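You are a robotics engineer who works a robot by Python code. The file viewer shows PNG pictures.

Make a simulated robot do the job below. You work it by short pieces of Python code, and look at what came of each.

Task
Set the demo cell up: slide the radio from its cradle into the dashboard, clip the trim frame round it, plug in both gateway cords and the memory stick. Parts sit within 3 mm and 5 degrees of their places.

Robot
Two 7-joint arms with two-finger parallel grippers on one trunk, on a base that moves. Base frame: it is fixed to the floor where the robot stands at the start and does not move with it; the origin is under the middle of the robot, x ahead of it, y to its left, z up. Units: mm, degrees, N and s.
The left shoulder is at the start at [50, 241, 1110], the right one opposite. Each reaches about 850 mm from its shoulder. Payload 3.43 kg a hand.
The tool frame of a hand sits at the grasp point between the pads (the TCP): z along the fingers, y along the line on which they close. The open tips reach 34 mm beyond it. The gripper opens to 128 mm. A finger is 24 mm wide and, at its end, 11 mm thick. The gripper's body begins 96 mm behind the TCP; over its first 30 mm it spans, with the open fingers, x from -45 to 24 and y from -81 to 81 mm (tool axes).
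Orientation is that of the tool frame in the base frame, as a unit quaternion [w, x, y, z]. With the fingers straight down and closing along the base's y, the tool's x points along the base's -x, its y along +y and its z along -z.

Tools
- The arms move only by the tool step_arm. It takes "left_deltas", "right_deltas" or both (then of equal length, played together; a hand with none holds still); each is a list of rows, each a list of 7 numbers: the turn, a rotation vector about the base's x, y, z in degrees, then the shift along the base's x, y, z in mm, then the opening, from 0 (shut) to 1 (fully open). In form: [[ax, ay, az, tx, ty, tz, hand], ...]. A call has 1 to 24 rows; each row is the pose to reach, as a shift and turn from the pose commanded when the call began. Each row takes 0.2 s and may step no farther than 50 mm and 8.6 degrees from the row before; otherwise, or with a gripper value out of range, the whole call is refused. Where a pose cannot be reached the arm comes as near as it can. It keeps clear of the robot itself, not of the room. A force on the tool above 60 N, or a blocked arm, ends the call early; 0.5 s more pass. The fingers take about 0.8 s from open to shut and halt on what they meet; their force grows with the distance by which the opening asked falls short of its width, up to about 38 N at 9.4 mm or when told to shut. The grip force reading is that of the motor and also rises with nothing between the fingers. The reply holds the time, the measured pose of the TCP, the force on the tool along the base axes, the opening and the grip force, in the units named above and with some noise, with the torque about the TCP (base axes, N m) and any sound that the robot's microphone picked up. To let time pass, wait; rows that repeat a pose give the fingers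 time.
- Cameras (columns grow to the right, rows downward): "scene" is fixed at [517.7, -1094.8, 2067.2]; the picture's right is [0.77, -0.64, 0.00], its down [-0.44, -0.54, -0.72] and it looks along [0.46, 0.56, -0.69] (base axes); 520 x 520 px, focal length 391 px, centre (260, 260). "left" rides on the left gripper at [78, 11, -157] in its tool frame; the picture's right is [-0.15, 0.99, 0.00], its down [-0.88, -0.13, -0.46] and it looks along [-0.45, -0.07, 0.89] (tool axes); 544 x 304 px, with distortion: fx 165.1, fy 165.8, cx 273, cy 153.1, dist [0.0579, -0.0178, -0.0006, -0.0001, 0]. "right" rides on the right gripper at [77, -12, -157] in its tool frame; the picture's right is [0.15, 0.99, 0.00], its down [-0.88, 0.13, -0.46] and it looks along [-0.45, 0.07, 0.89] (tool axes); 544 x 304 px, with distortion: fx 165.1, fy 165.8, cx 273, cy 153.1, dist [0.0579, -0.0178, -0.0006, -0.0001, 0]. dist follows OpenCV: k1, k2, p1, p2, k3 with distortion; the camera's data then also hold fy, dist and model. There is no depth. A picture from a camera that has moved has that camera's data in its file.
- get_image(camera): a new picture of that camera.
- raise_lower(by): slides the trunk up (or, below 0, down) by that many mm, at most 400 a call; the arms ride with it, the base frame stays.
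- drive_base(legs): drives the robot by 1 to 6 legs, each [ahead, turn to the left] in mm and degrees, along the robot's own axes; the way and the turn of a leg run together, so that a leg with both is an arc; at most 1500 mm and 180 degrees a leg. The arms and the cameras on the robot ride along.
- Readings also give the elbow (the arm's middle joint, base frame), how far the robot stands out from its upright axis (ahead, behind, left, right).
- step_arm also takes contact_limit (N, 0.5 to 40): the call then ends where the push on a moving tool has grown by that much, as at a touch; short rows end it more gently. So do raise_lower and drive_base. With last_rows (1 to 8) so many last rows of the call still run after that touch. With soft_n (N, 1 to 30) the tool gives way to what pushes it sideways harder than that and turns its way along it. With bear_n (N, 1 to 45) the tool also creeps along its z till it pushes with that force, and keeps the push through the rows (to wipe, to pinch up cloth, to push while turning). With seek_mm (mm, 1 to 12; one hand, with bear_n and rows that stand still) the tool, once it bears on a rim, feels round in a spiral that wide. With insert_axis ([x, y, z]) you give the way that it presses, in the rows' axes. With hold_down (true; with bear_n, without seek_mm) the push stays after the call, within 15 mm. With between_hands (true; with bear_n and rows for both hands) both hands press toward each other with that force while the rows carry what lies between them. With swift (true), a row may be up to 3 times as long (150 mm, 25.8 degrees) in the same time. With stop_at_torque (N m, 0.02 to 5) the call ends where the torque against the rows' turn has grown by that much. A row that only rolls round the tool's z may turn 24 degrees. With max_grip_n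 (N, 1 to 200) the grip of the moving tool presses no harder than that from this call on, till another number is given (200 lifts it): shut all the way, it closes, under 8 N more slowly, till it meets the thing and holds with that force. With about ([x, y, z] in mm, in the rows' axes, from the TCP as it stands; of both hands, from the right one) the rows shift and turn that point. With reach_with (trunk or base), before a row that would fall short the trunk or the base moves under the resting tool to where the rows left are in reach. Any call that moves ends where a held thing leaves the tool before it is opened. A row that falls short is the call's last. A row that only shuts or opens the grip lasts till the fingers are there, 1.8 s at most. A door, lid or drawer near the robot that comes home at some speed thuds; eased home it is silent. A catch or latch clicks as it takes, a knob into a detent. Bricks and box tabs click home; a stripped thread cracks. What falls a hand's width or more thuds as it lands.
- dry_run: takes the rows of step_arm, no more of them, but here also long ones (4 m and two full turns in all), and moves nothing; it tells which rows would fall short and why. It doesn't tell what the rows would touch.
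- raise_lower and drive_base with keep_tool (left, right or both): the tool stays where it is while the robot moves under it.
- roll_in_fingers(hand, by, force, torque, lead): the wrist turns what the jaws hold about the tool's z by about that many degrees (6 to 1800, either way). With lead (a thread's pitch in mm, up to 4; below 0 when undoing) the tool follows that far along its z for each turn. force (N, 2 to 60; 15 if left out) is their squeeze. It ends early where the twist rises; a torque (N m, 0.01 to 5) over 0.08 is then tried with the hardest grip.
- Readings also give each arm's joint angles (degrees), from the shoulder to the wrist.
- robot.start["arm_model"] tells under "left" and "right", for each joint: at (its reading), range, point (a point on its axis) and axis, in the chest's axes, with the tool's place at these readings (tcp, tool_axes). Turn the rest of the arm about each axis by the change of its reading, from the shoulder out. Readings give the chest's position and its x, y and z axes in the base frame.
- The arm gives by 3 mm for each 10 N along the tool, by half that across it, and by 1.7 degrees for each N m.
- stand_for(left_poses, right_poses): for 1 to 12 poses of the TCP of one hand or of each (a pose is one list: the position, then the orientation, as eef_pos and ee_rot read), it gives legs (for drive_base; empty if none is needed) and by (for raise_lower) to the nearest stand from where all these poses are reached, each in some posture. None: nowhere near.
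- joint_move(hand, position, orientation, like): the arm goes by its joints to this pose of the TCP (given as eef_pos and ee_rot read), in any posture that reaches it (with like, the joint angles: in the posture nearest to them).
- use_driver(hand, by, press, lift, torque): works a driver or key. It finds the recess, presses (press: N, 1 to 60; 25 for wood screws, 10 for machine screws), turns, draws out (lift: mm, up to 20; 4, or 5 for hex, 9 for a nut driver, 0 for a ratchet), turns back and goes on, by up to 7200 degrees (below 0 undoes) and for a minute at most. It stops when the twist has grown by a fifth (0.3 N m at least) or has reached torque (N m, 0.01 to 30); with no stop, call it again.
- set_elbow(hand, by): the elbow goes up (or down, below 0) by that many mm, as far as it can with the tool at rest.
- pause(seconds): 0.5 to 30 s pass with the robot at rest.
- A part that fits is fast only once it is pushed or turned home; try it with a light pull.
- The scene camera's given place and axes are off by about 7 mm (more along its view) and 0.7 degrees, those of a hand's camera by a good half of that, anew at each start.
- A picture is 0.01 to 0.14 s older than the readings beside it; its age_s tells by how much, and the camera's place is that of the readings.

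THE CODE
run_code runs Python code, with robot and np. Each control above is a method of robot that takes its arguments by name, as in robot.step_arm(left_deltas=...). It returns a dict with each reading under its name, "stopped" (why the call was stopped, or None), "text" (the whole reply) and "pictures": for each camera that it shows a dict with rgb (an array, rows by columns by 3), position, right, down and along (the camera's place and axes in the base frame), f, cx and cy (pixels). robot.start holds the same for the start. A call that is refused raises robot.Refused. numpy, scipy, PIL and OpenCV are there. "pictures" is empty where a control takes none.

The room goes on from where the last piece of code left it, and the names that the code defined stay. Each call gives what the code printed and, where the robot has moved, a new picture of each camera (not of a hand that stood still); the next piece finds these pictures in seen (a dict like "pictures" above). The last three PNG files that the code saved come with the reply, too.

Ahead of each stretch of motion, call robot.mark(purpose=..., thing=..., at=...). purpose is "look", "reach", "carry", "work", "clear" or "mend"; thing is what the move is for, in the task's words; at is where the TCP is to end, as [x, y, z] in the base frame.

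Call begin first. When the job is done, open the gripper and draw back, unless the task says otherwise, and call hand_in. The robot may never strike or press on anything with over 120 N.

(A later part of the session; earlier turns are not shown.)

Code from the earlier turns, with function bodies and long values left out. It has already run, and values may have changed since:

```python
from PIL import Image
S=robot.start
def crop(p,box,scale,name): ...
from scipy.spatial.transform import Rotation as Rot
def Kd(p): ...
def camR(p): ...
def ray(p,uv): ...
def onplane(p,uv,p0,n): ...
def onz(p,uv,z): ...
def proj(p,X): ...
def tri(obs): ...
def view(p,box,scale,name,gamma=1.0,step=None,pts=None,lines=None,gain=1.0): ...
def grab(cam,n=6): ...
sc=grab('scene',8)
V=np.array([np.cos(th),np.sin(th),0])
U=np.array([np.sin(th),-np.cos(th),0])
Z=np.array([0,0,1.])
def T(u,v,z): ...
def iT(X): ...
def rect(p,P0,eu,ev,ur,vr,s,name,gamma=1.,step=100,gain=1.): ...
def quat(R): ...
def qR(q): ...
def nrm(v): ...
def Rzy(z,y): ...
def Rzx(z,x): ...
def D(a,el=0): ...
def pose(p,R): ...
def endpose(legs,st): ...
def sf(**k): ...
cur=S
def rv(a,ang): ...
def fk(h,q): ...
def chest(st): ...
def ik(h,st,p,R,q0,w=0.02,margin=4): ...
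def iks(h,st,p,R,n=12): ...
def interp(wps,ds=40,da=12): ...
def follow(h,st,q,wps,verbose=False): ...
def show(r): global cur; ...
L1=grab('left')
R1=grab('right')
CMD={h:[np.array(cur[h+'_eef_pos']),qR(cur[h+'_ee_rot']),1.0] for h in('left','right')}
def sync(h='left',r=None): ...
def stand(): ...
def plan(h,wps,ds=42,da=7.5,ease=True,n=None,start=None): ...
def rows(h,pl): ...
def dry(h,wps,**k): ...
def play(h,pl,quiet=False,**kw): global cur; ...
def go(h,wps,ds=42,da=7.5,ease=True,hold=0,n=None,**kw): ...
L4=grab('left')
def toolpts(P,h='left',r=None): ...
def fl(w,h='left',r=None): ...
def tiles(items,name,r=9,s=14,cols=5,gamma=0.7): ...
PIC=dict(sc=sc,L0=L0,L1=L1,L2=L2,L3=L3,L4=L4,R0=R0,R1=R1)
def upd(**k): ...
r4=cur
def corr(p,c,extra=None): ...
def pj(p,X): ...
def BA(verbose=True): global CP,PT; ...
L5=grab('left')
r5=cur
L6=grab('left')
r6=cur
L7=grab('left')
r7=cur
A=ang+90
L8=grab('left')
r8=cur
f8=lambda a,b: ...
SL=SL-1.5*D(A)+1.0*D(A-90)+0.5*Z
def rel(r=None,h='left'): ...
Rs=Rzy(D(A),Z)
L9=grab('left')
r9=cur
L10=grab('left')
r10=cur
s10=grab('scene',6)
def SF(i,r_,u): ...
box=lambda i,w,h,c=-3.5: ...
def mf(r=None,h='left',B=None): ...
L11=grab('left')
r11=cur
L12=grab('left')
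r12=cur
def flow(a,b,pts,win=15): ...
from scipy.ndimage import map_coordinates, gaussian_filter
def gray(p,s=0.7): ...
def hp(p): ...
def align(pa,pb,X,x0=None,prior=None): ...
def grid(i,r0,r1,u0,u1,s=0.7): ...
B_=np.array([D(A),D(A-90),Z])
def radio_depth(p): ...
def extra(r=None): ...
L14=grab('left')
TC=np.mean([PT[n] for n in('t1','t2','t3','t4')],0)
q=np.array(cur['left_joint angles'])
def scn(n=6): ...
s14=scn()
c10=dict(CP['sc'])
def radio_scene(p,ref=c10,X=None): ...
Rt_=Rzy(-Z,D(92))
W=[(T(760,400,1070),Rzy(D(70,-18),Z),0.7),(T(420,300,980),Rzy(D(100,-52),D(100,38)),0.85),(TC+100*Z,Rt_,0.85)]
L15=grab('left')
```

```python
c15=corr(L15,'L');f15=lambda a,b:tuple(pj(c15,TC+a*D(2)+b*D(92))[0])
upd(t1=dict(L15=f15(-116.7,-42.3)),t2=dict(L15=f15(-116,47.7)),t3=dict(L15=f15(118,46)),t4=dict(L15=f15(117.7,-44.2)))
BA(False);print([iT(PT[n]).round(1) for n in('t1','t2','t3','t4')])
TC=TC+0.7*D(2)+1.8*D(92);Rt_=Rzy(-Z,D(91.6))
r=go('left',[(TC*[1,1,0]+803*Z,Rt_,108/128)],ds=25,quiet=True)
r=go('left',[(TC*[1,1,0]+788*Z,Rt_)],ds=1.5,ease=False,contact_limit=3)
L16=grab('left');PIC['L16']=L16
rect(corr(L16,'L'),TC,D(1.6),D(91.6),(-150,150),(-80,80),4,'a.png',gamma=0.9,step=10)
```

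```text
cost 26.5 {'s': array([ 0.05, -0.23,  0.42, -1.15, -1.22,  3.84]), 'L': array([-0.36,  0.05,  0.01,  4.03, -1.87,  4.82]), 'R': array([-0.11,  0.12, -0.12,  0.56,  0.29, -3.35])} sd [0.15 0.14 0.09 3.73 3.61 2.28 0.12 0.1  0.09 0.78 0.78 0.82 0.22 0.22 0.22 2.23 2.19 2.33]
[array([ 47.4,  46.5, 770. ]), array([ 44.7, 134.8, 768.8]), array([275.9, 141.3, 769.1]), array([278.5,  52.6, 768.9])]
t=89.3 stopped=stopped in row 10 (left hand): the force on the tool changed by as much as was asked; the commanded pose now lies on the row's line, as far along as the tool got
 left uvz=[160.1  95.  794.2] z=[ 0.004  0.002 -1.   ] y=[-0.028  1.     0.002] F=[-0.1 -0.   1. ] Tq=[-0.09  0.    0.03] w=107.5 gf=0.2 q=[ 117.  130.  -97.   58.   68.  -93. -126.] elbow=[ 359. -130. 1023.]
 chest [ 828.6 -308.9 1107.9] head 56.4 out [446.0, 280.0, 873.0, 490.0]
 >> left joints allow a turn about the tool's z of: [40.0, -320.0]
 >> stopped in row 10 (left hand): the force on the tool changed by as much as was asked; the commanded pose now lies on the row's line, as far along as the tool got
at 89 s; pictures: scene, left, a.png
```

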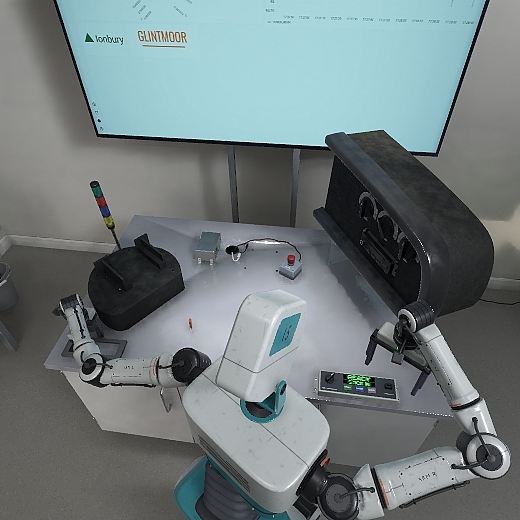

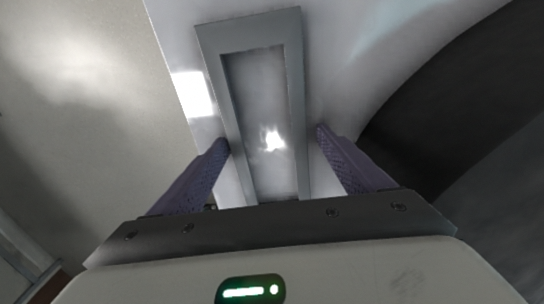

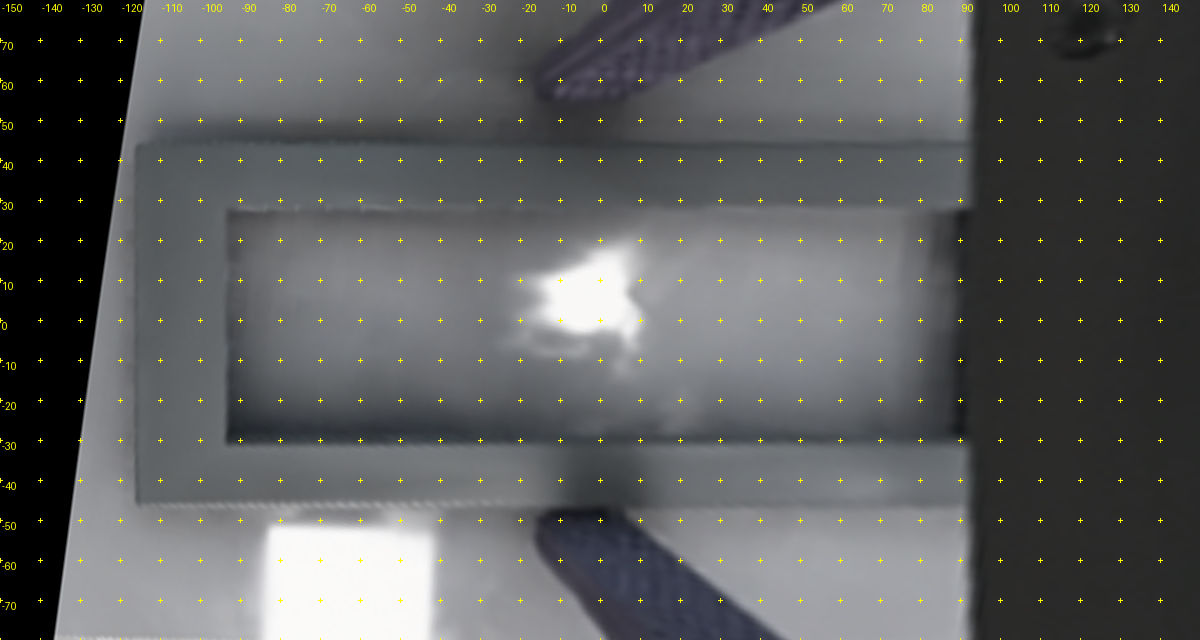

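```python
p=CMD['left'][0]+1.5*Z-3.3*V+1.0*U;Rg=CMD['left'][1]
r=play('left',[(p,Rg,102/128),(p,Rg,0.0),(p,Rg,0.0),(p,Rg,0.0)])
L17=grab('left');r17=cur
robot.mark(purpose='carry',thing='trim frame',at=[float(x) for x in SF(-38,0,-3)])
if 84<r['left_width']<96:
    r=go('left',[(p+50*Z,Rg)],ds=20)
L18=grab('left');r18=cur
def toolcam(p,r=None,h='left'):
    # the picture with its camera given in the tool frame
    q=dict(p);q.update(TCAM[h]);return corr(q,h[0].upper())
Rs0=[];ts0=[]
for p_,r_ in [(L4,r4),(L5,r5),(L6,r6),(L7,r7),(L8,r8),(L9,r9),(L10,r10),(L11,r11),(L12,r12),(L17,r17),(L18,r18),(S['pictures']['left'],S)]:
    Rq=qR(r_['left_ee_rot']);Rs0.append(Rq.T@camR(p_));ts0.append(Rq.T@(p_['position']-r_['left_eef_pos']))
print(np.array(ts0).round(1).tolist());Rm=Rot.from_matrix(Rs0).mean();print(np.degrees((Rot.from_matrix(Rs0)*Rm.inv()).as_rotvec()).round(2).tolist())
Rm=Rm.as_matrix();TCAM={'left':dict(position=np.mean(ts0,0),right=Rm[:,0],down=Rm[:,1],along=Rm[:,2])};print(np.mean(ts0,0),np.array2string(Rm,precision=4))
EX,EY,EZ=np.eye(3)
rect(toolcam(L18),[0,0,27],-EX,EY,(-150,150),(-80,80),4,'a.png',gamma=0.9,step=10)
```

```text
t=90.6 stopped=None
 left uvz=[161.   91.4 795.8] z=[ 0.002  0.001 -1.   ] y=[-0.028  1.     0.001] F=[ 0.2 -0.8 -0.6] Tq=[-0.01 -0.   -0.04] w=88.9 gf=38.2 q=[ 117.  131.  -96.   60.   68.  -93. -126.] elbow=[ 356. -138. 1024.]
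 chest [ 828.6 -308.8 1107.9] head 56.4 out [446.0, 280.0, 871.0, 490.0]
 >> left joints allow a turn about the tool's z of: [40.0, -320.0]
t=91.8 stopped=None
 left uvz=[159.5  92.  846. ] z=[ 0.002  0.001 -1.   ] y=[-0.028  1.     0.001] F=[ 0.4 -0.3  0.6] Tq=[-0.02  0.03 -0.03] w=88.9 gf=37.9 q=[ 111.  130.  -89.   62.   70.  -99. -125.] elbow=[ 351. -138. 1040.]
 chest [ 828.5 -308.9 1107.9] head 56.4 out [446.0, 280.0, 870.0, 490.0]
 >> left joints allow a turn about the tool's z of: [50.0, -310.0]
[[77.5, 9.9, -158.3], [76.1, 10.1, -156.3], [78.7, 9.5, -155.9], [76.5, 10.3, -156.0], [77.3, 10.3, -156.5], [78.0, 11.1, -156.5], [78.8, 9.6, -156.4], [76.0, 9.5, -155.8], [77.9, 12.6, -157.4], [77.5, 11.5, -156.5], [76.5, 10.7, -155.3], [77.1, 12.0, -155.6]]
[[-0.04, -0.01, 0.06], [-0.04, 0.02, -0.03], [-0.11, -0.11, -0.09], [-0.02, 0.13, -0.07], [-0.0, -0.17, 0.03], [0.01, -0.08, 0.06], [-0.04, 0.19, 0.03], [0.1, -0.04, 0.04], [0.17, -0.04, 0.07], [0.02, -0.0, -0.12], [-0.02, 0.06, -0.03], [-0.01, 0.07, 0.05]]
[  77.33   10.61 -156.38] [[-0.1463 -0.8807 -0.4506]
 [ 0.9892 -0.13   -0.0671]
 [ 0.0005 -0.4556  0.8902]]
at 92 s; pictures: scene, left, a.png
```

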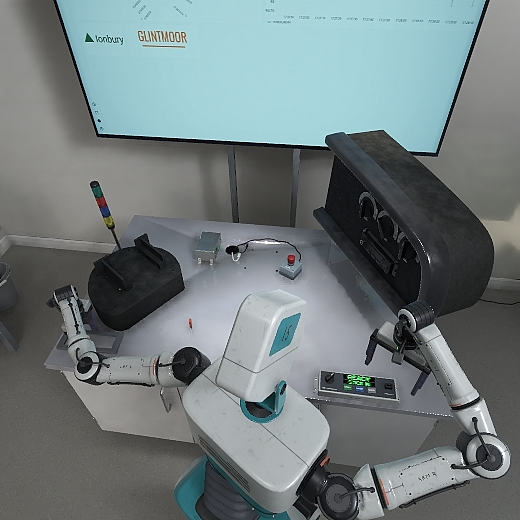

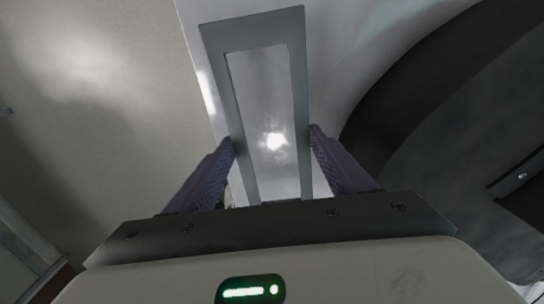

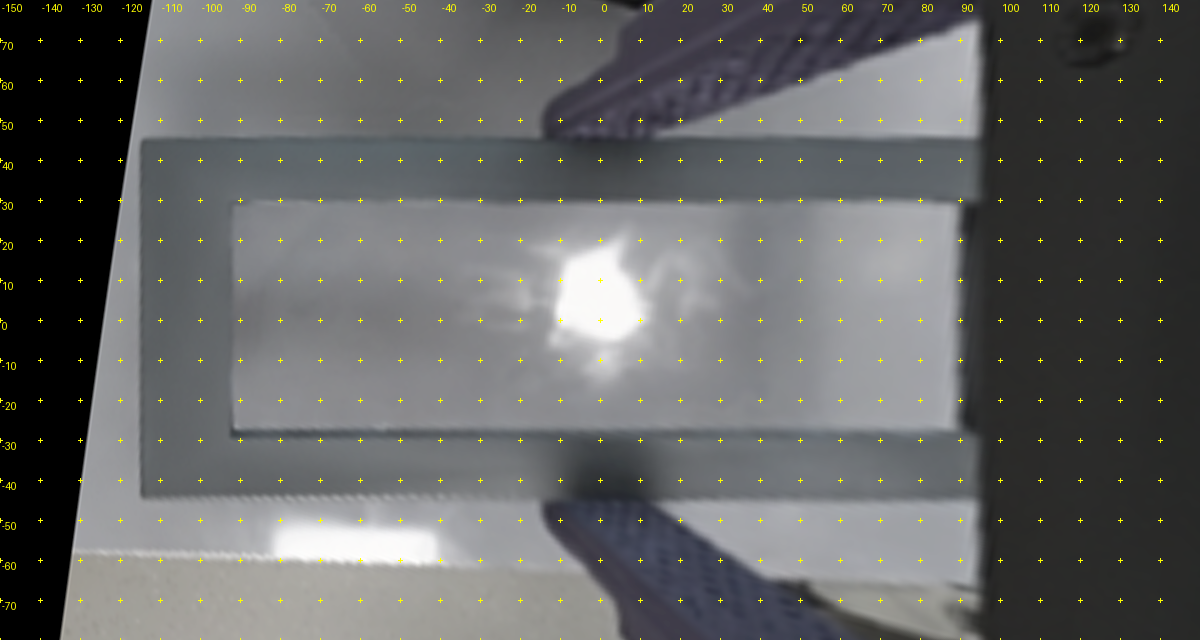

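```python
W=[(T(215,100,930),Rzy(D(92,-80),D(92,10))),(T(480,290,1020),Rzy(D(98,-45),D(98,45))),(T(780,390,1080),Rzy(D(68,-15),Z)),(SF(-85,-1,-3),Rs)]
dry('left',W,ds=46)
r=go('left',W,ds=46);rel()
L19=grab('left');r19=cur
c=corr(L19,'L')
rect(c,SF(-17,0,0),D(A-90),Z,(-150,150),(-70,70),4,'a.png',gamma=0.5,step=10)
d=(SF(-17,0,0)-cur['left_eef_pos'])@D(A)
rect(toolcam(L19),[0,0,d],-EX,EY,(-150,150),(-70,70),4,'b.png',gamma=0.5,step=10)
```

```text
26 rows; every row is in reach
t=98.6 stopped=None
 left uvz=[1134.3  372.8 1106.5] z=[ 0.875  0.484 -0.002] y=[0.002 0.001 1.   ] F=[ 0.9 -0.2 -0.3] Tq=[-0.02  0.03  0.01] w=88.9 gf=38.3 q=[ 93.  41. -95.  85.  -6. -17.   9.] elbow=[ 639.  178. 1121.]
 chest [ 828.8 -309.  1109.3] head 56.4 out [772.0, 280.0, 493.0, 490.0]
 >> left joints allow a turn about the tool's z of: [250.0, -300.0]
slot frame (in,right,up): pos [-81.9  -1.6  -2.7] zaxis deg [-0.15 -0.11] roll -0.02 F [ 0.7  0.6 -0.3] Tq [ 0.   -0.03  0.01]
at 99 s; pictures: scene, left, a.png, b.png
```

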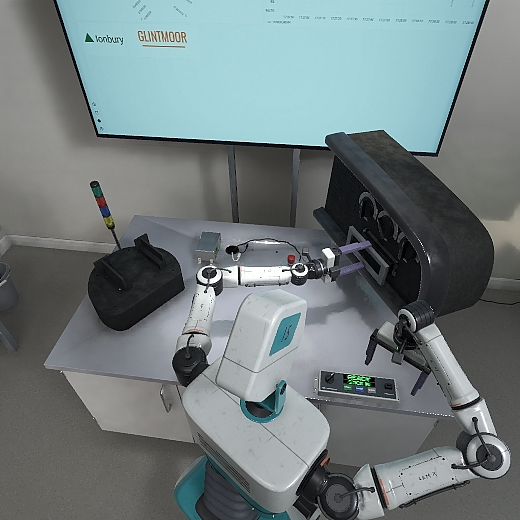

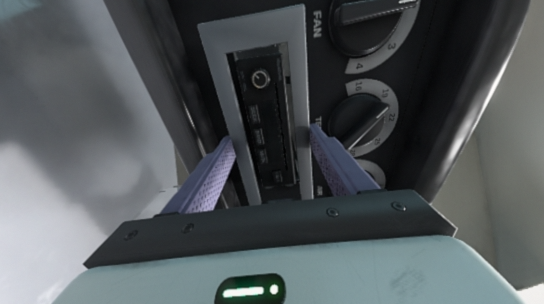

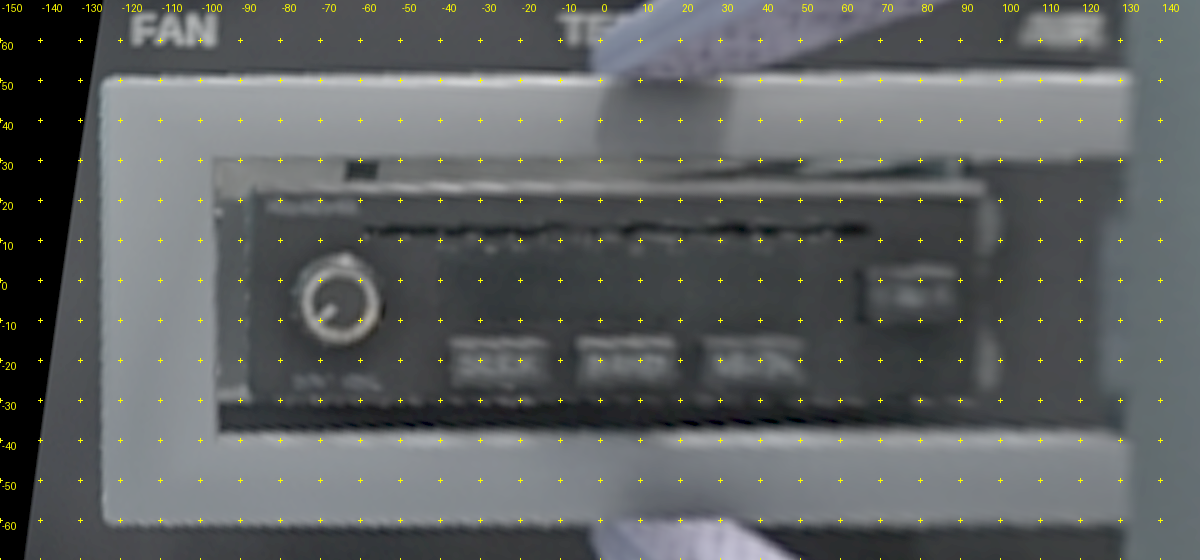

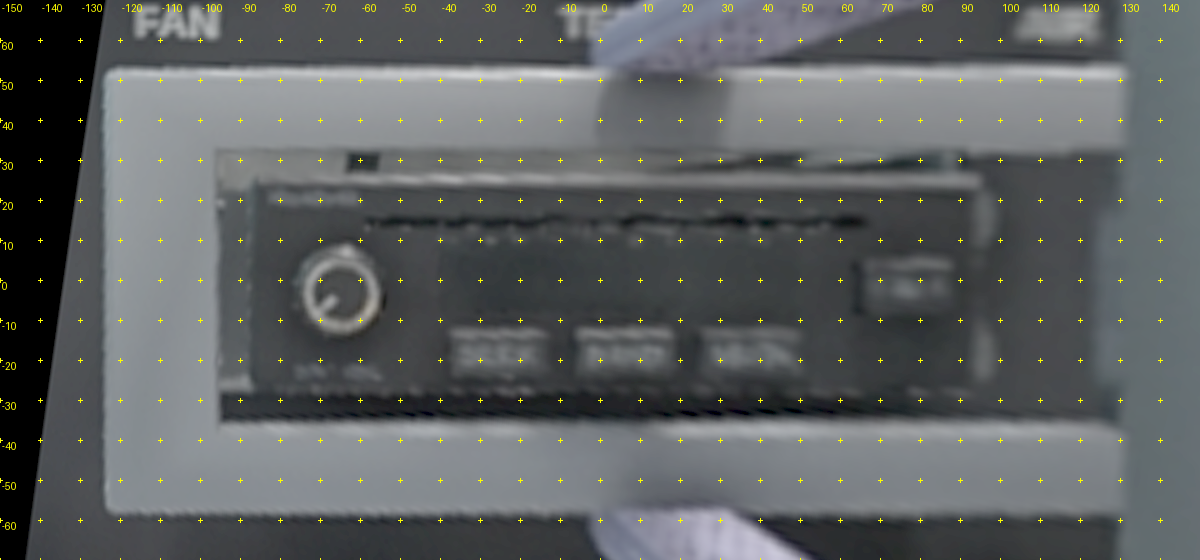

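```python
p=CMD['left'][0]-0.8*Z
r=go('left',[(p+22*D(A),Rs)],ds=10,quiet=True);rel()
r=go('left',[(p+52*D(A),Rs)],ds=3,ease=False,contact_limit=5,quiet=True);rel();extra()
L20=grab('left');r20=cur
rect(toolcam(L20),[0,0,27],-EX,EY,(-150,150),(-70,70),4,'b.png',gamma=0.5,step=10)
s20=scn();rect(s20,SL,D(A-90),Z,(-160,140),(-90,70),4,'a.png',gamma=0.5,step=10)
```

```text
slot frame (in,right,up): pos [-62.8  -0.9  -4.5] zaxis deg [-0.15 -0.11] roll -0.02 F [ 0.1 -0.7  0. ] Tq [-0.02  0.03 -0.02]
slot frame (in,right,up): pos [-50.4  -0.5  -2.7] zaxis deg [ 0.39 -0.05] roll -0.07 F [-0.6 -0.2  0.3] Tq [-0.   -0.01 -0.01]
  >> stopped in row 7 (left hand): the force on the tool changed by as much as was asked; the commanded pose now lies on the row's line, as far along as the tool got
at 102 s; pictures: scene, left, b.png, a.png
```

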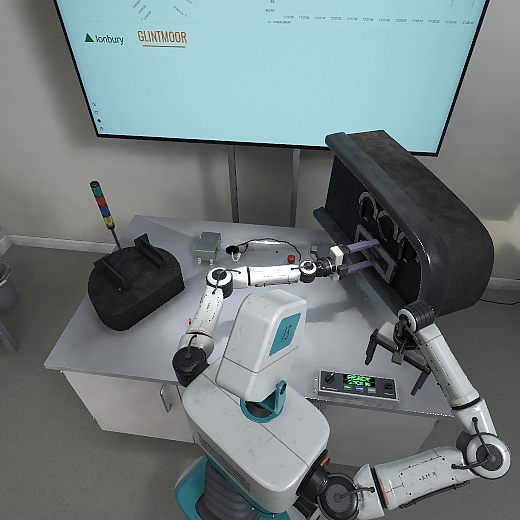

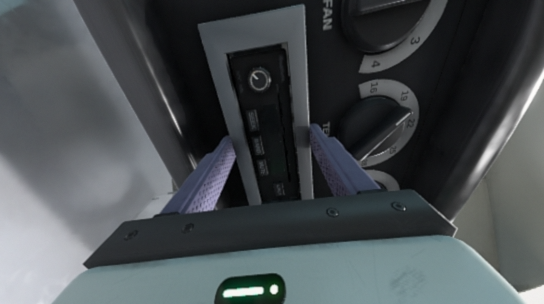

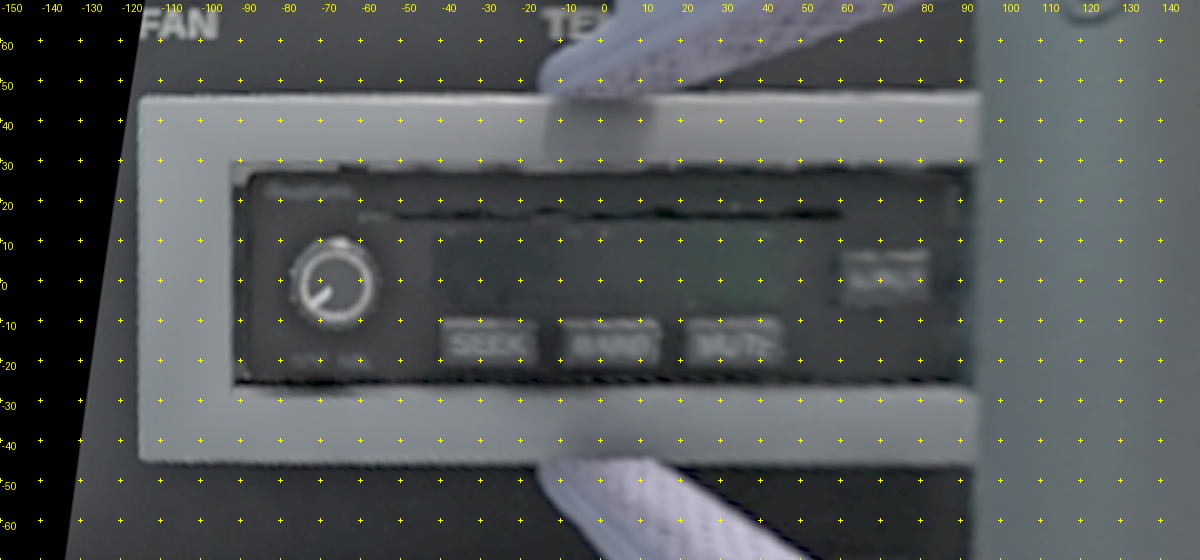

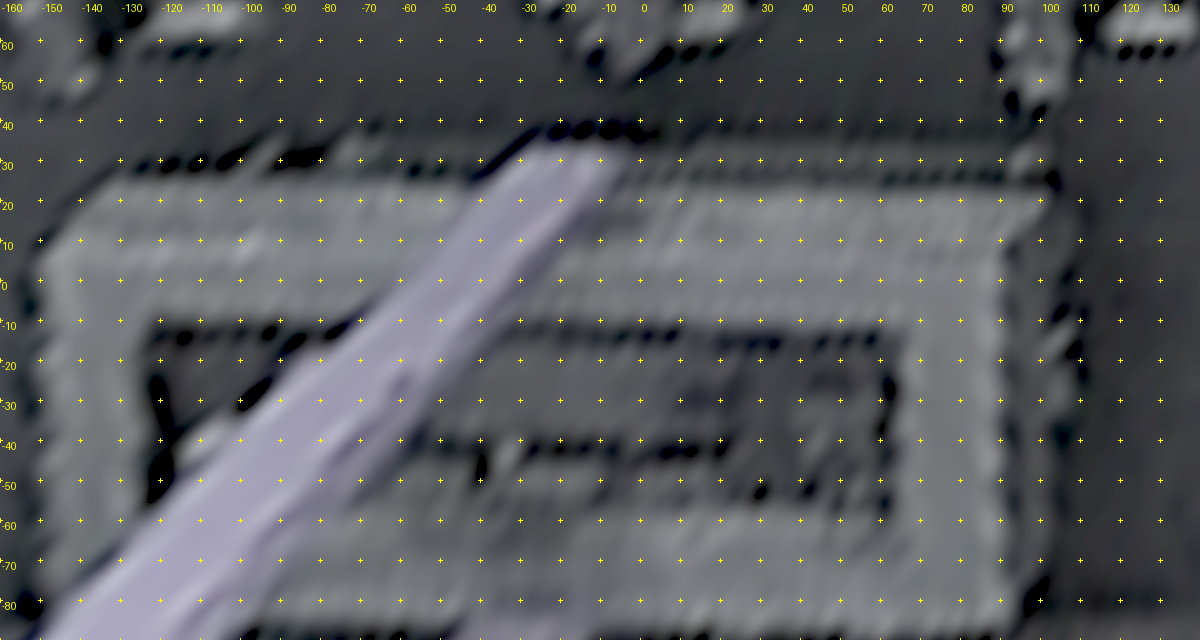

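```python
Rs_=CMD['left'][1].copy();p=CMD['left'][0].copy()
r=go('left',[(p+4*D(A),Rs_)],ds=2,ease=False,hold=2,quiet=True);rel();mf();extra()
L21=grab('left');r21=cur
rect(toolcam(L21),[0,0,27],-EX,EY,(-130,110),(-60,60),5,'b.png',gamma=0.5,step=10)
```

```text
slot frame (in,right,up): pos [-45.7  -0.   -4.7] zaxis deg [-0.15 -0.11] roll -0.02 F [ 0.3  0.  -0.3] Tq [ 0.01 -0.03  0.01]
mean F [ 0.1  0.5 -0.1]
at 103 s; pictures: scene, left, b.png
```

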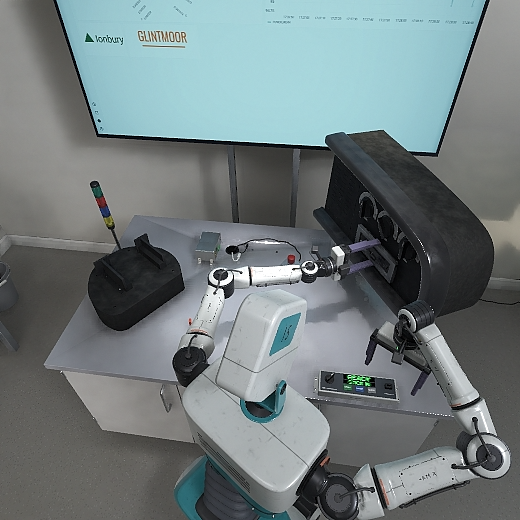

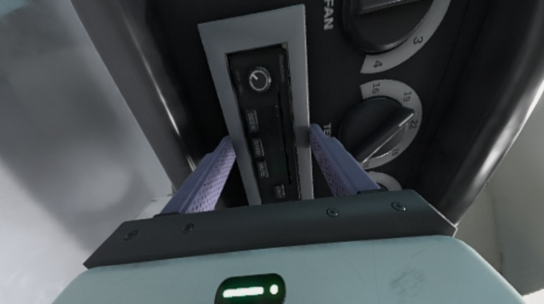

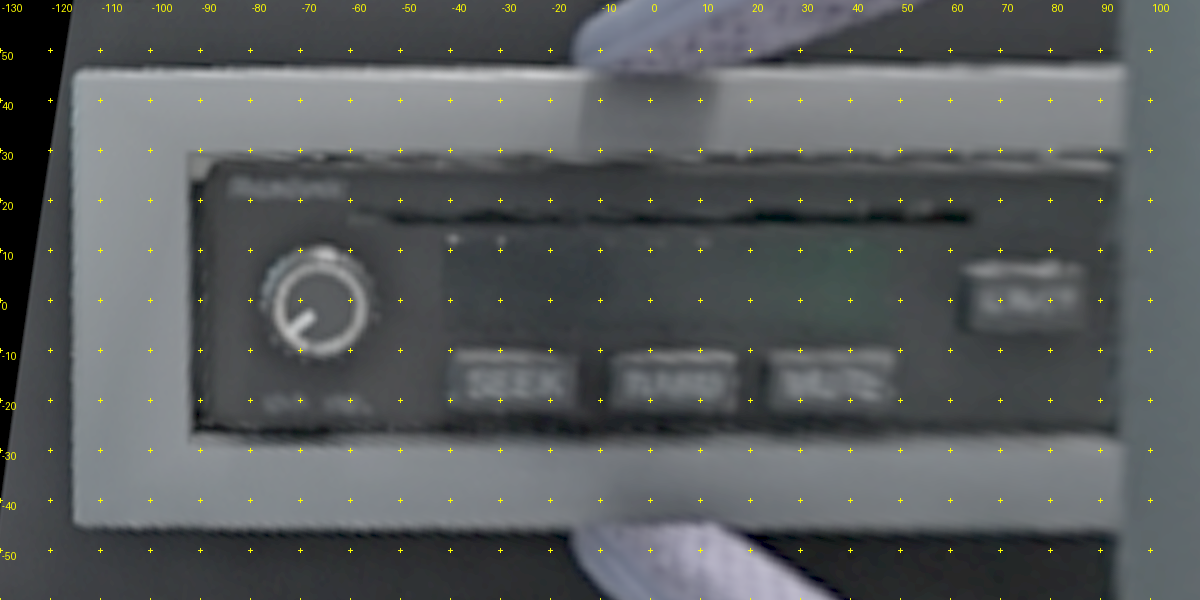

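```python
robot.mark(purpose='work',thing='trim frame',at=[float(x) for x in SF(-37,0,-3)])
r=go('left',[(CMD['left'][0]+16*D(A)+0.5*Z,Rs_)],ds=2,ease=False,hold=1,contact_limit=8,quiet=True);rel();mf();extra()
L22=grab('left');r22=cur
rect(toolcam(L22),[0,0,27],-EX,EY,(-130,110),(-60,60),5,'b.png',gamma=0.5,step=10)
s22=scn();rect(s22,SL,D(A-90),Z,(-160,140),(-90,70),4,'a.png',gamma=0.5,step=10)
```

```text
slot frame (in,right,up): pos [-36.1   0.1  -3.7] zaxis deg [0.1  0.04] roll -0.23 F [-2.9 -0.1 -0.9] Tq [ 0.07  0.39 -0.26]
  >> heard: snap | stopped in row 9 (left hand): the force on the tool changed by as much as was asked; the commanded pose now lies on the row's line, as far along as the tool got
at 105 s; pictures: scene, left, b.png, a.png
```

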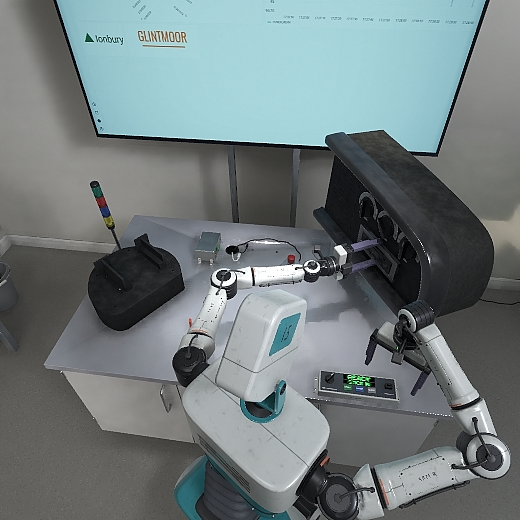

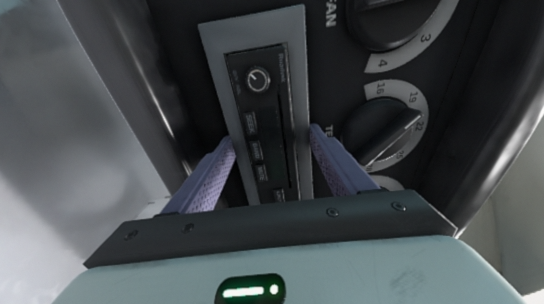

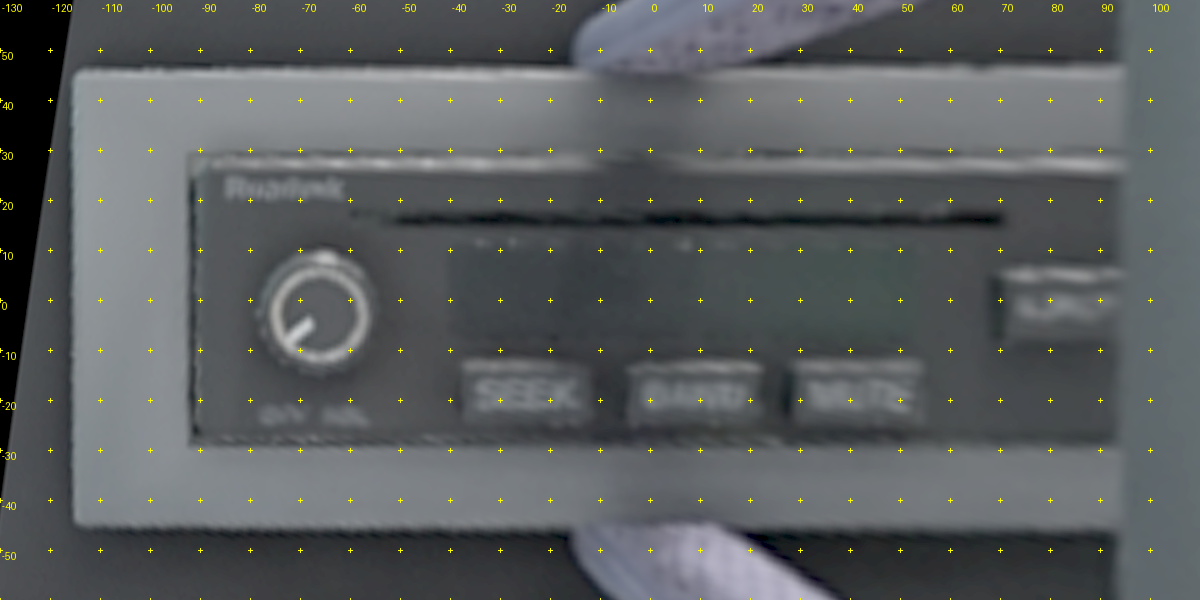

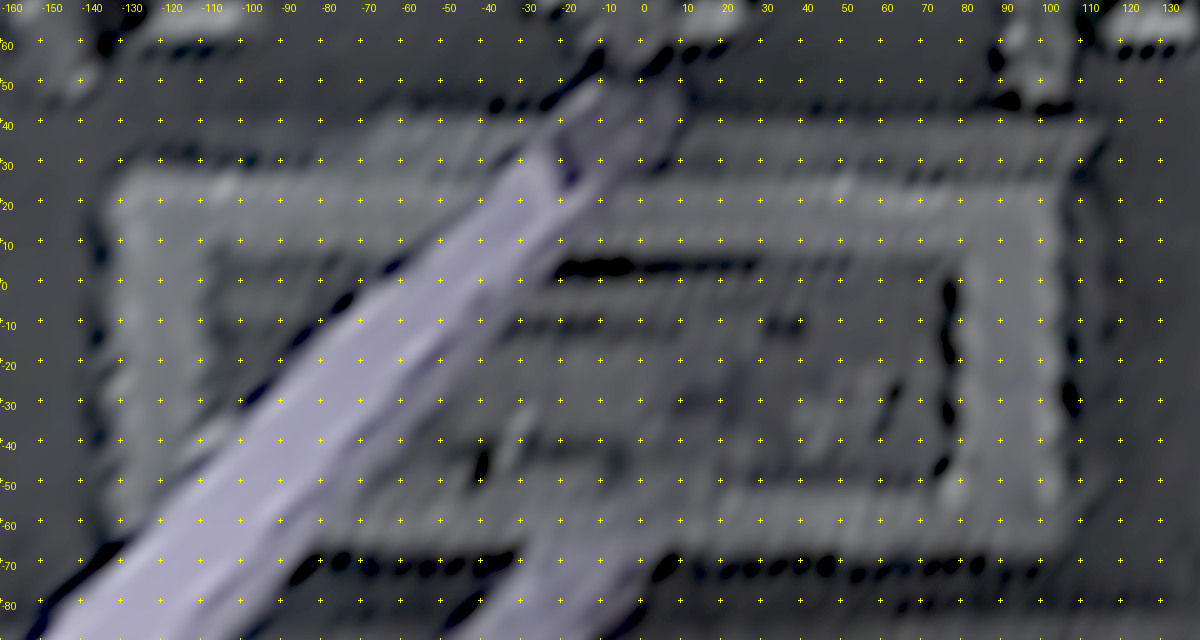

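```python
p=CMD['left'][0].copy();Rs_=CMD['left'][1].copy()
r=go('left',[(p+4*D(A),Rs_)],ds=2,ease=False,hold=2,quiet=True);rel();mf();extra()
r=go('left',[(p-2.6*D(A),Rs_)],ds=2,ease=False,hold=3,quiet=True);rel();mf();extra()
```

```text
slot frame (in,right,up): pos [-36.1   0.1  -3.7] zaxis deg [0.1  0.04] roll -0.23 F [-14.    2.3  -1.1] Tq [-0.07 -0.34 -0.11]
mean F [-12.5   3.2  -1.4]
slot frame (in,right,up): pos [-36.1   0.1  -3.7] zaxis deg [0.1  0.04] roll -0.23 F [ 0.9  3.7 -0.4] Tq [0.1 0.4 0.1]
mean F [ 1.4  2.5 -0.5]
at 108 s; pictures: scene
```

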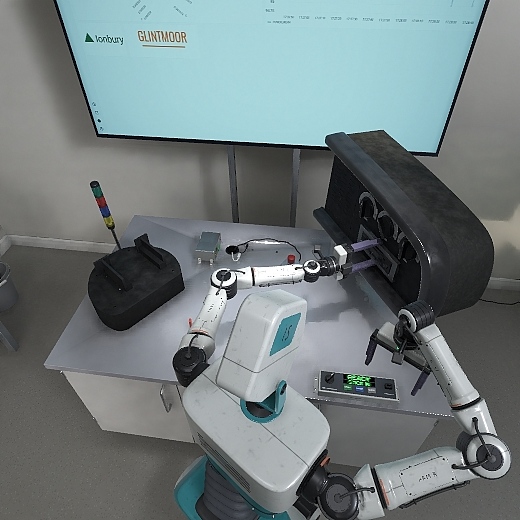

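```python
r=go('left',[(p-4.4*D(A),Rs_)],ds=2,ease=False,hold=2,quiet=True);rel();mf();extra()
if (np.array(r['left_eef_pos'])-p)@D(A)>-1.2:
    robot.mark(purpose='clear',thing='trim frame',at=[float(x) for x in SF(-170,0,-3)])
    p1=p-2*D(A)
    pl=[(p1,Rs_,98/128)]*3+plan('left',[(p1-135*D(A),Rs_,98/128)],ds=30,start=(p1,Rs_,98/128))
    r=play('left',pl);rel()
    L23=grab('left');s23=scn()
    rect(s23,SL,D(A-90),Z,(-160,140),(-90,70),4,'a.png',gamma=0.5,step=10)
    rect(corr(L23,'L'),SF(-14,0,0),D(A-90),Z,(-150,150),(-70,70),4,'b.png',gamma=0.5,step=10)
    radio_scene(s23,s14,grid(-21,-80,80,-25,15,1.5))
```

```text
slot frame (in,right,up): pos [-36.1   0.1  -3.7] zaxis deg [0.1  0.04] roll -0.23 F [ 7.5  2.  -0.7] Tq [-0.07  0.13 -0.18]
mean F [6.7 2.2 0.3]
t=111.3 stopped=None
 left uvz=[1053.3  328.1 1104.8] z=[0.877 0.48  0.001] y=[-0.002  0.003  1.   ] F=[ 0.   0.6 -0.2] Tq=[-0.04 -0.01  0.02] w=97.8 gf=0.1 q=[ 92.  57. -94. 107.  -5. -22.   6.] elbow=[ 549.  159. 1118.]
 chest [ 828.9 -309.2 1110.1] head 56.4 out [690.0, 280.0, 554.0, 490.0]
 >> left joints allow a turn about the tool's z of: [240.0, -300.0]
slot frame (in,right,up): pos [-174.4   -1.4   -4.4] zaxis deg [0.1  0.04] roll -0.23 F [ 0.3 -0.5 -0.2] Tq [-0.03 -0.01  0.02]
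radio shift by scene -1.5
at 111 s; pictures: scene, left, a.png, b.png
```

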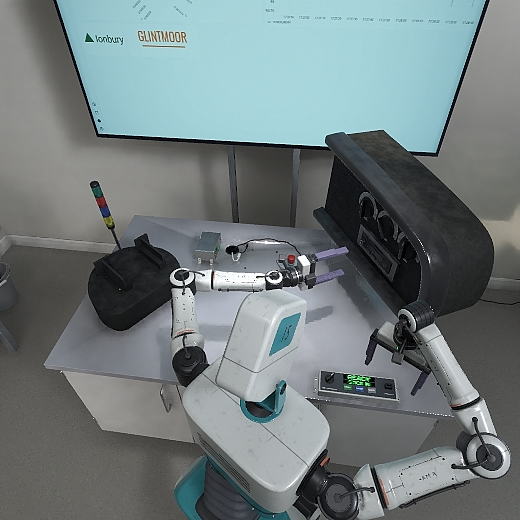

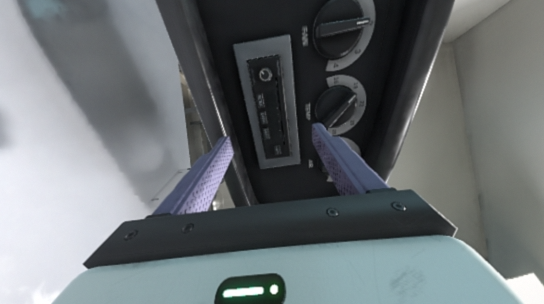

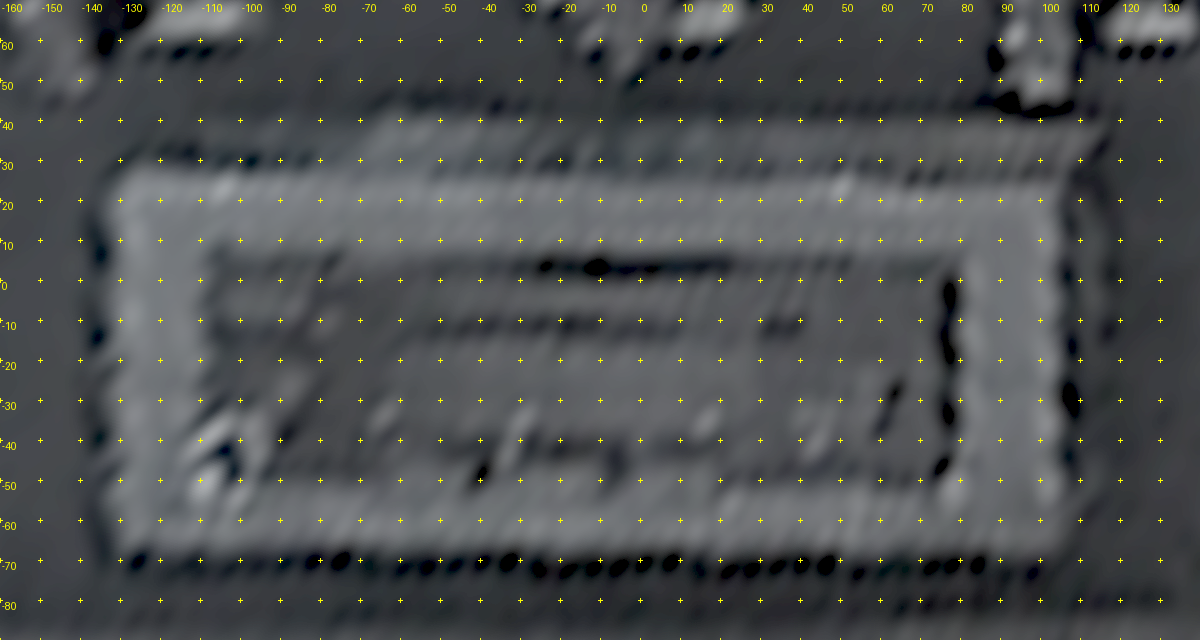

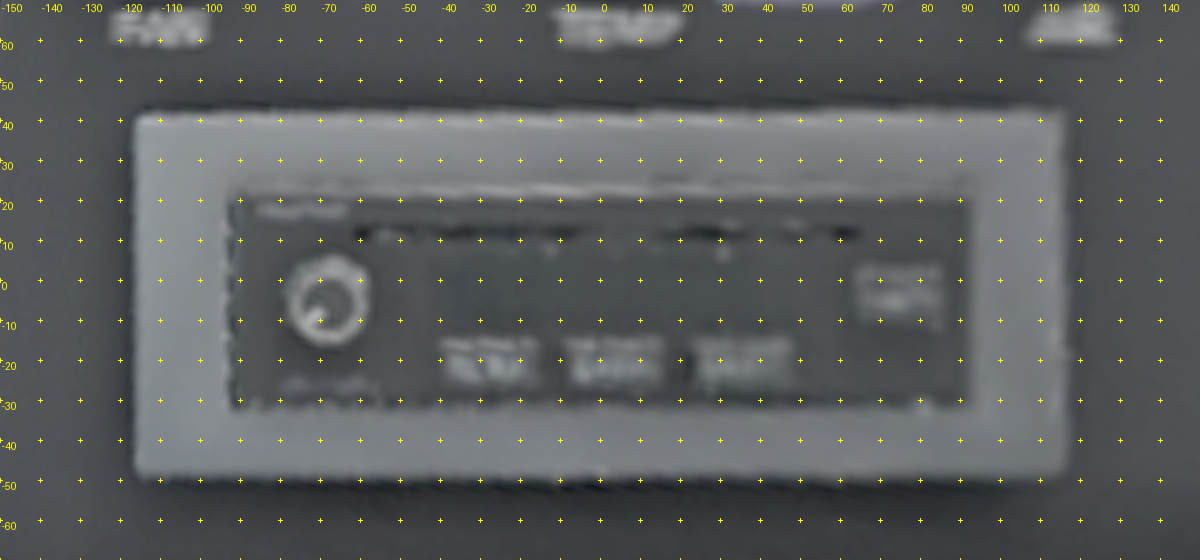

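```python
XR2=np.vstack([grid(-20.4,-80,-50,10,20),grid(-23,-42,45,-24,-12),grid(-31,-79,-57,-17,6),grid(-23,58,75,-10,6)]);XD2=np.vstack([grid(0,-115,-95,58,74),grid(0,-75,-30,85,130),grid(0,-30,30,140,165)])
a,b=corr(L12,'L'),corr(L22,'L');x1,_=align(a,b,XR2);x2,_=align(a,b,XD2);print('radio-dash',B_@(x1-x2))
radio_scene(s23,s14,grid(-24,-75,80,-18,4,1.5))
print({n:iT(PT[n]).round(1) for n in('gFR','gFL','gBR','gBL','dot1','stick','estop')})
ims=[]
for c in('L1','R1','L3','sc'):
    rect(CP[c],T(528,0,0),V,Z,(605,785),(750,840),3.4,'a.png',step=10);ims.append(Image.open('a.png').copy())
im=Image.new('RGB',(1230,620))
for i,x in enumerate(ims): im.paste(x,((i%2)*615,(i//2)*310))
im.save('a.png');ims=[]
for c in('L1','R1','L3','sc'):
    rect(CP[c],T(0,0,766),U,V,(520,720),(620,800),3,'b.png',step=20);ims.append(Image.open('b.png').copy())
im=Image.new('RGB',(1210,1090))
for i,x in enumerate(ims): im.paste(x,((i%2)*605,(i//2)*545))
im.save('b.png')
```

```text
radio-dash [0.83 0.59 0.03]
radio shift by scene -1.25
{'gFR': array([528.7, 617.9, 835.9]), 'gFL': array([434.1, 629.5, 826.2]), 'gBR': array([526.5, 764.1, 829.3]), 'gBL': array([436.7, 767.1, 828.4]), 'dot1': array([673.4, 607.3, 760.6]), 'stick': array([510.7, 238.9, 810. ]), 'estop': array([888.2, 602.4, 856.9])}
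at 111 s; pictures: a.png, b.png
```

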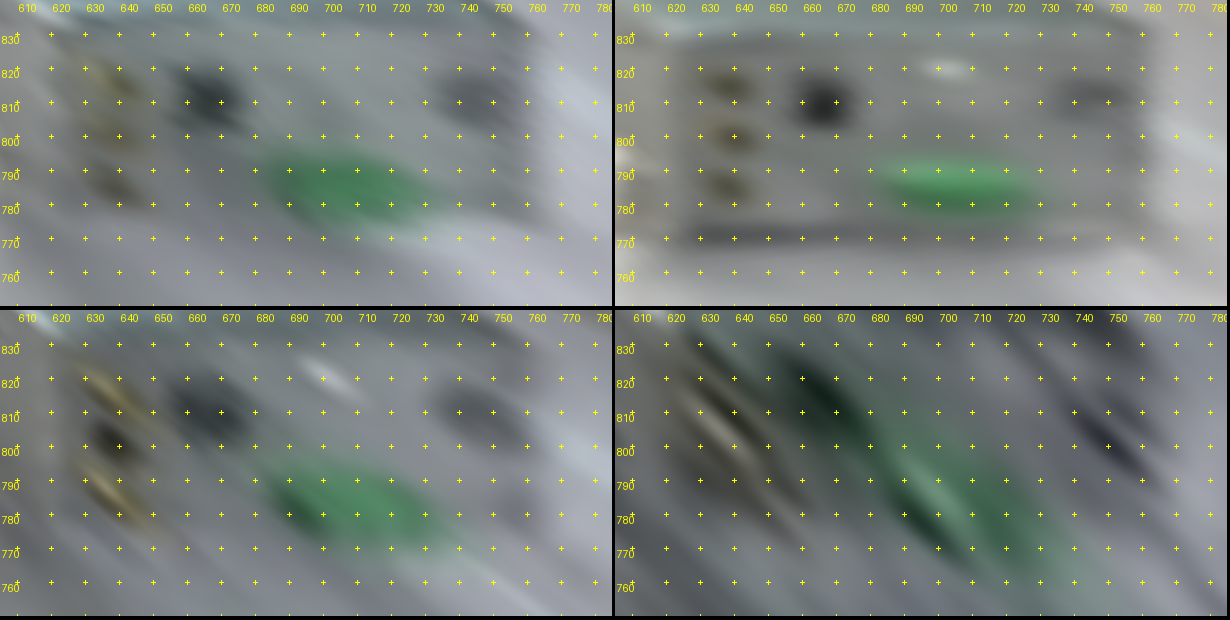

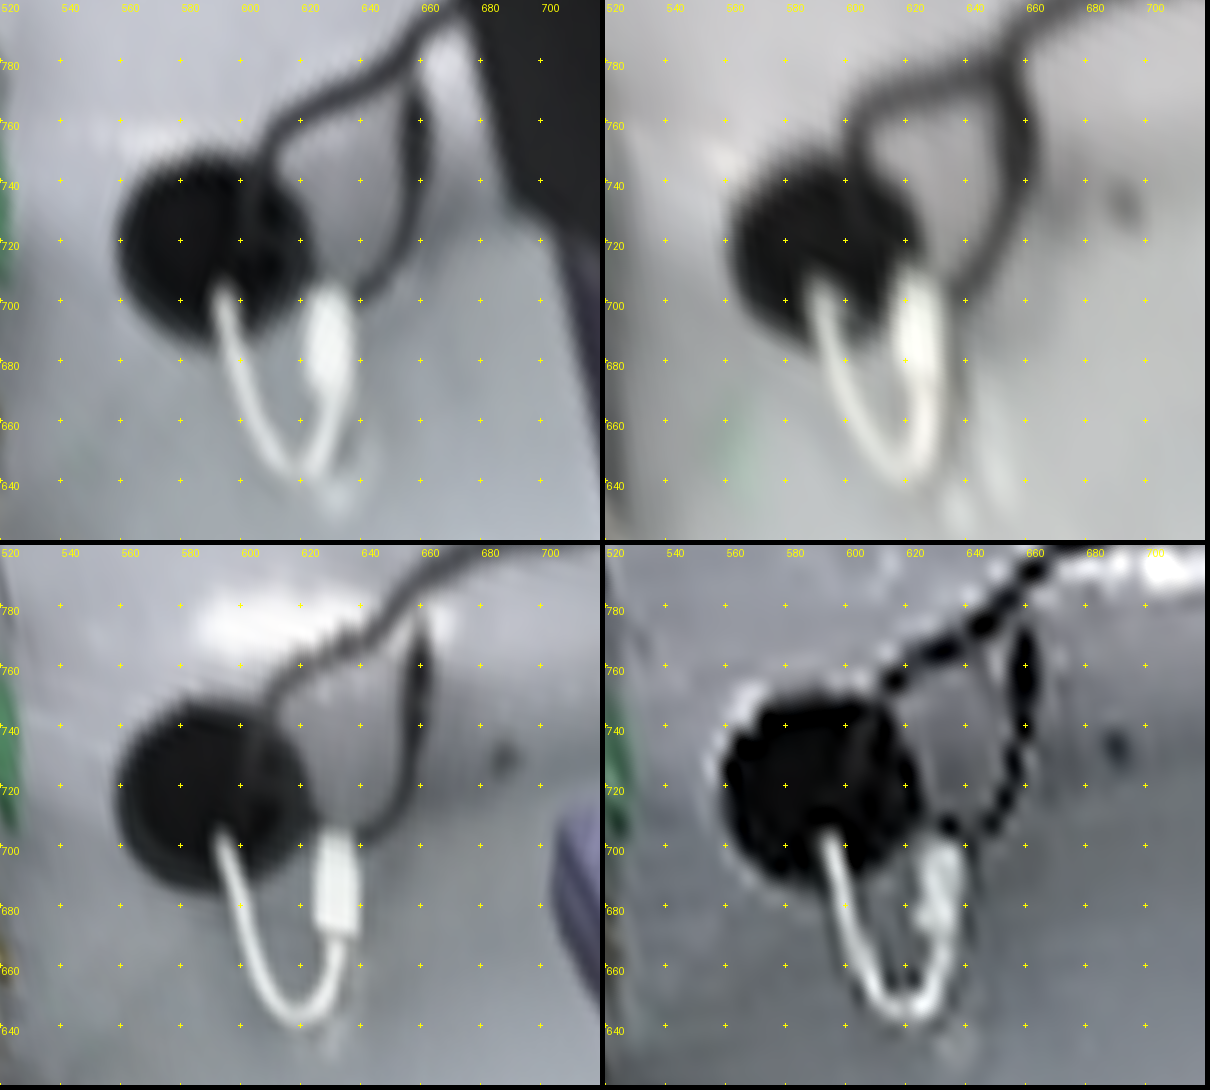

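```python
im=Image.new('RGB',(1200,1000))
view(L1,(120,0,300,70),6.5,'t.png');im.paste(Image.open('t.png'),(0,0))
view(R1,(255,0,435,70),6.5,'t.png');im.paste(Image.open('t.png'),(0,460));im.save('a.png')
view(s23,(140,340,380,520),5,'b.png')
im=Image.new('RGB',(1200,1000))
view(sc,(0,380,70,520),7,'t.png');im.paste(Image.open('t.png'),(0,0))
rect(s14,SF(-21,0,0),D(A-90),Z,(-110,110),(-50,50),3,'t.png',gamma=0.5,step=10,gain=1.5);im.paste(Image.open('t.png'),(520,0))
rect(s23,SF(-21,0,0),D(A-90),Z,(-110,110),(-50,50),3,'t.png',gamma=0.5,step=10,gain=1.5);im.paste(Image.open('t.png'),(520,310))
view(L15,(190,160,260,215),7,'t.png');im.paste(Image.open('t.png'),(520,615))
im.save('c.png')
import os;os.remove('t.png')
```

```text
at 111 s; pictures: a.png, b.png, c.png
```

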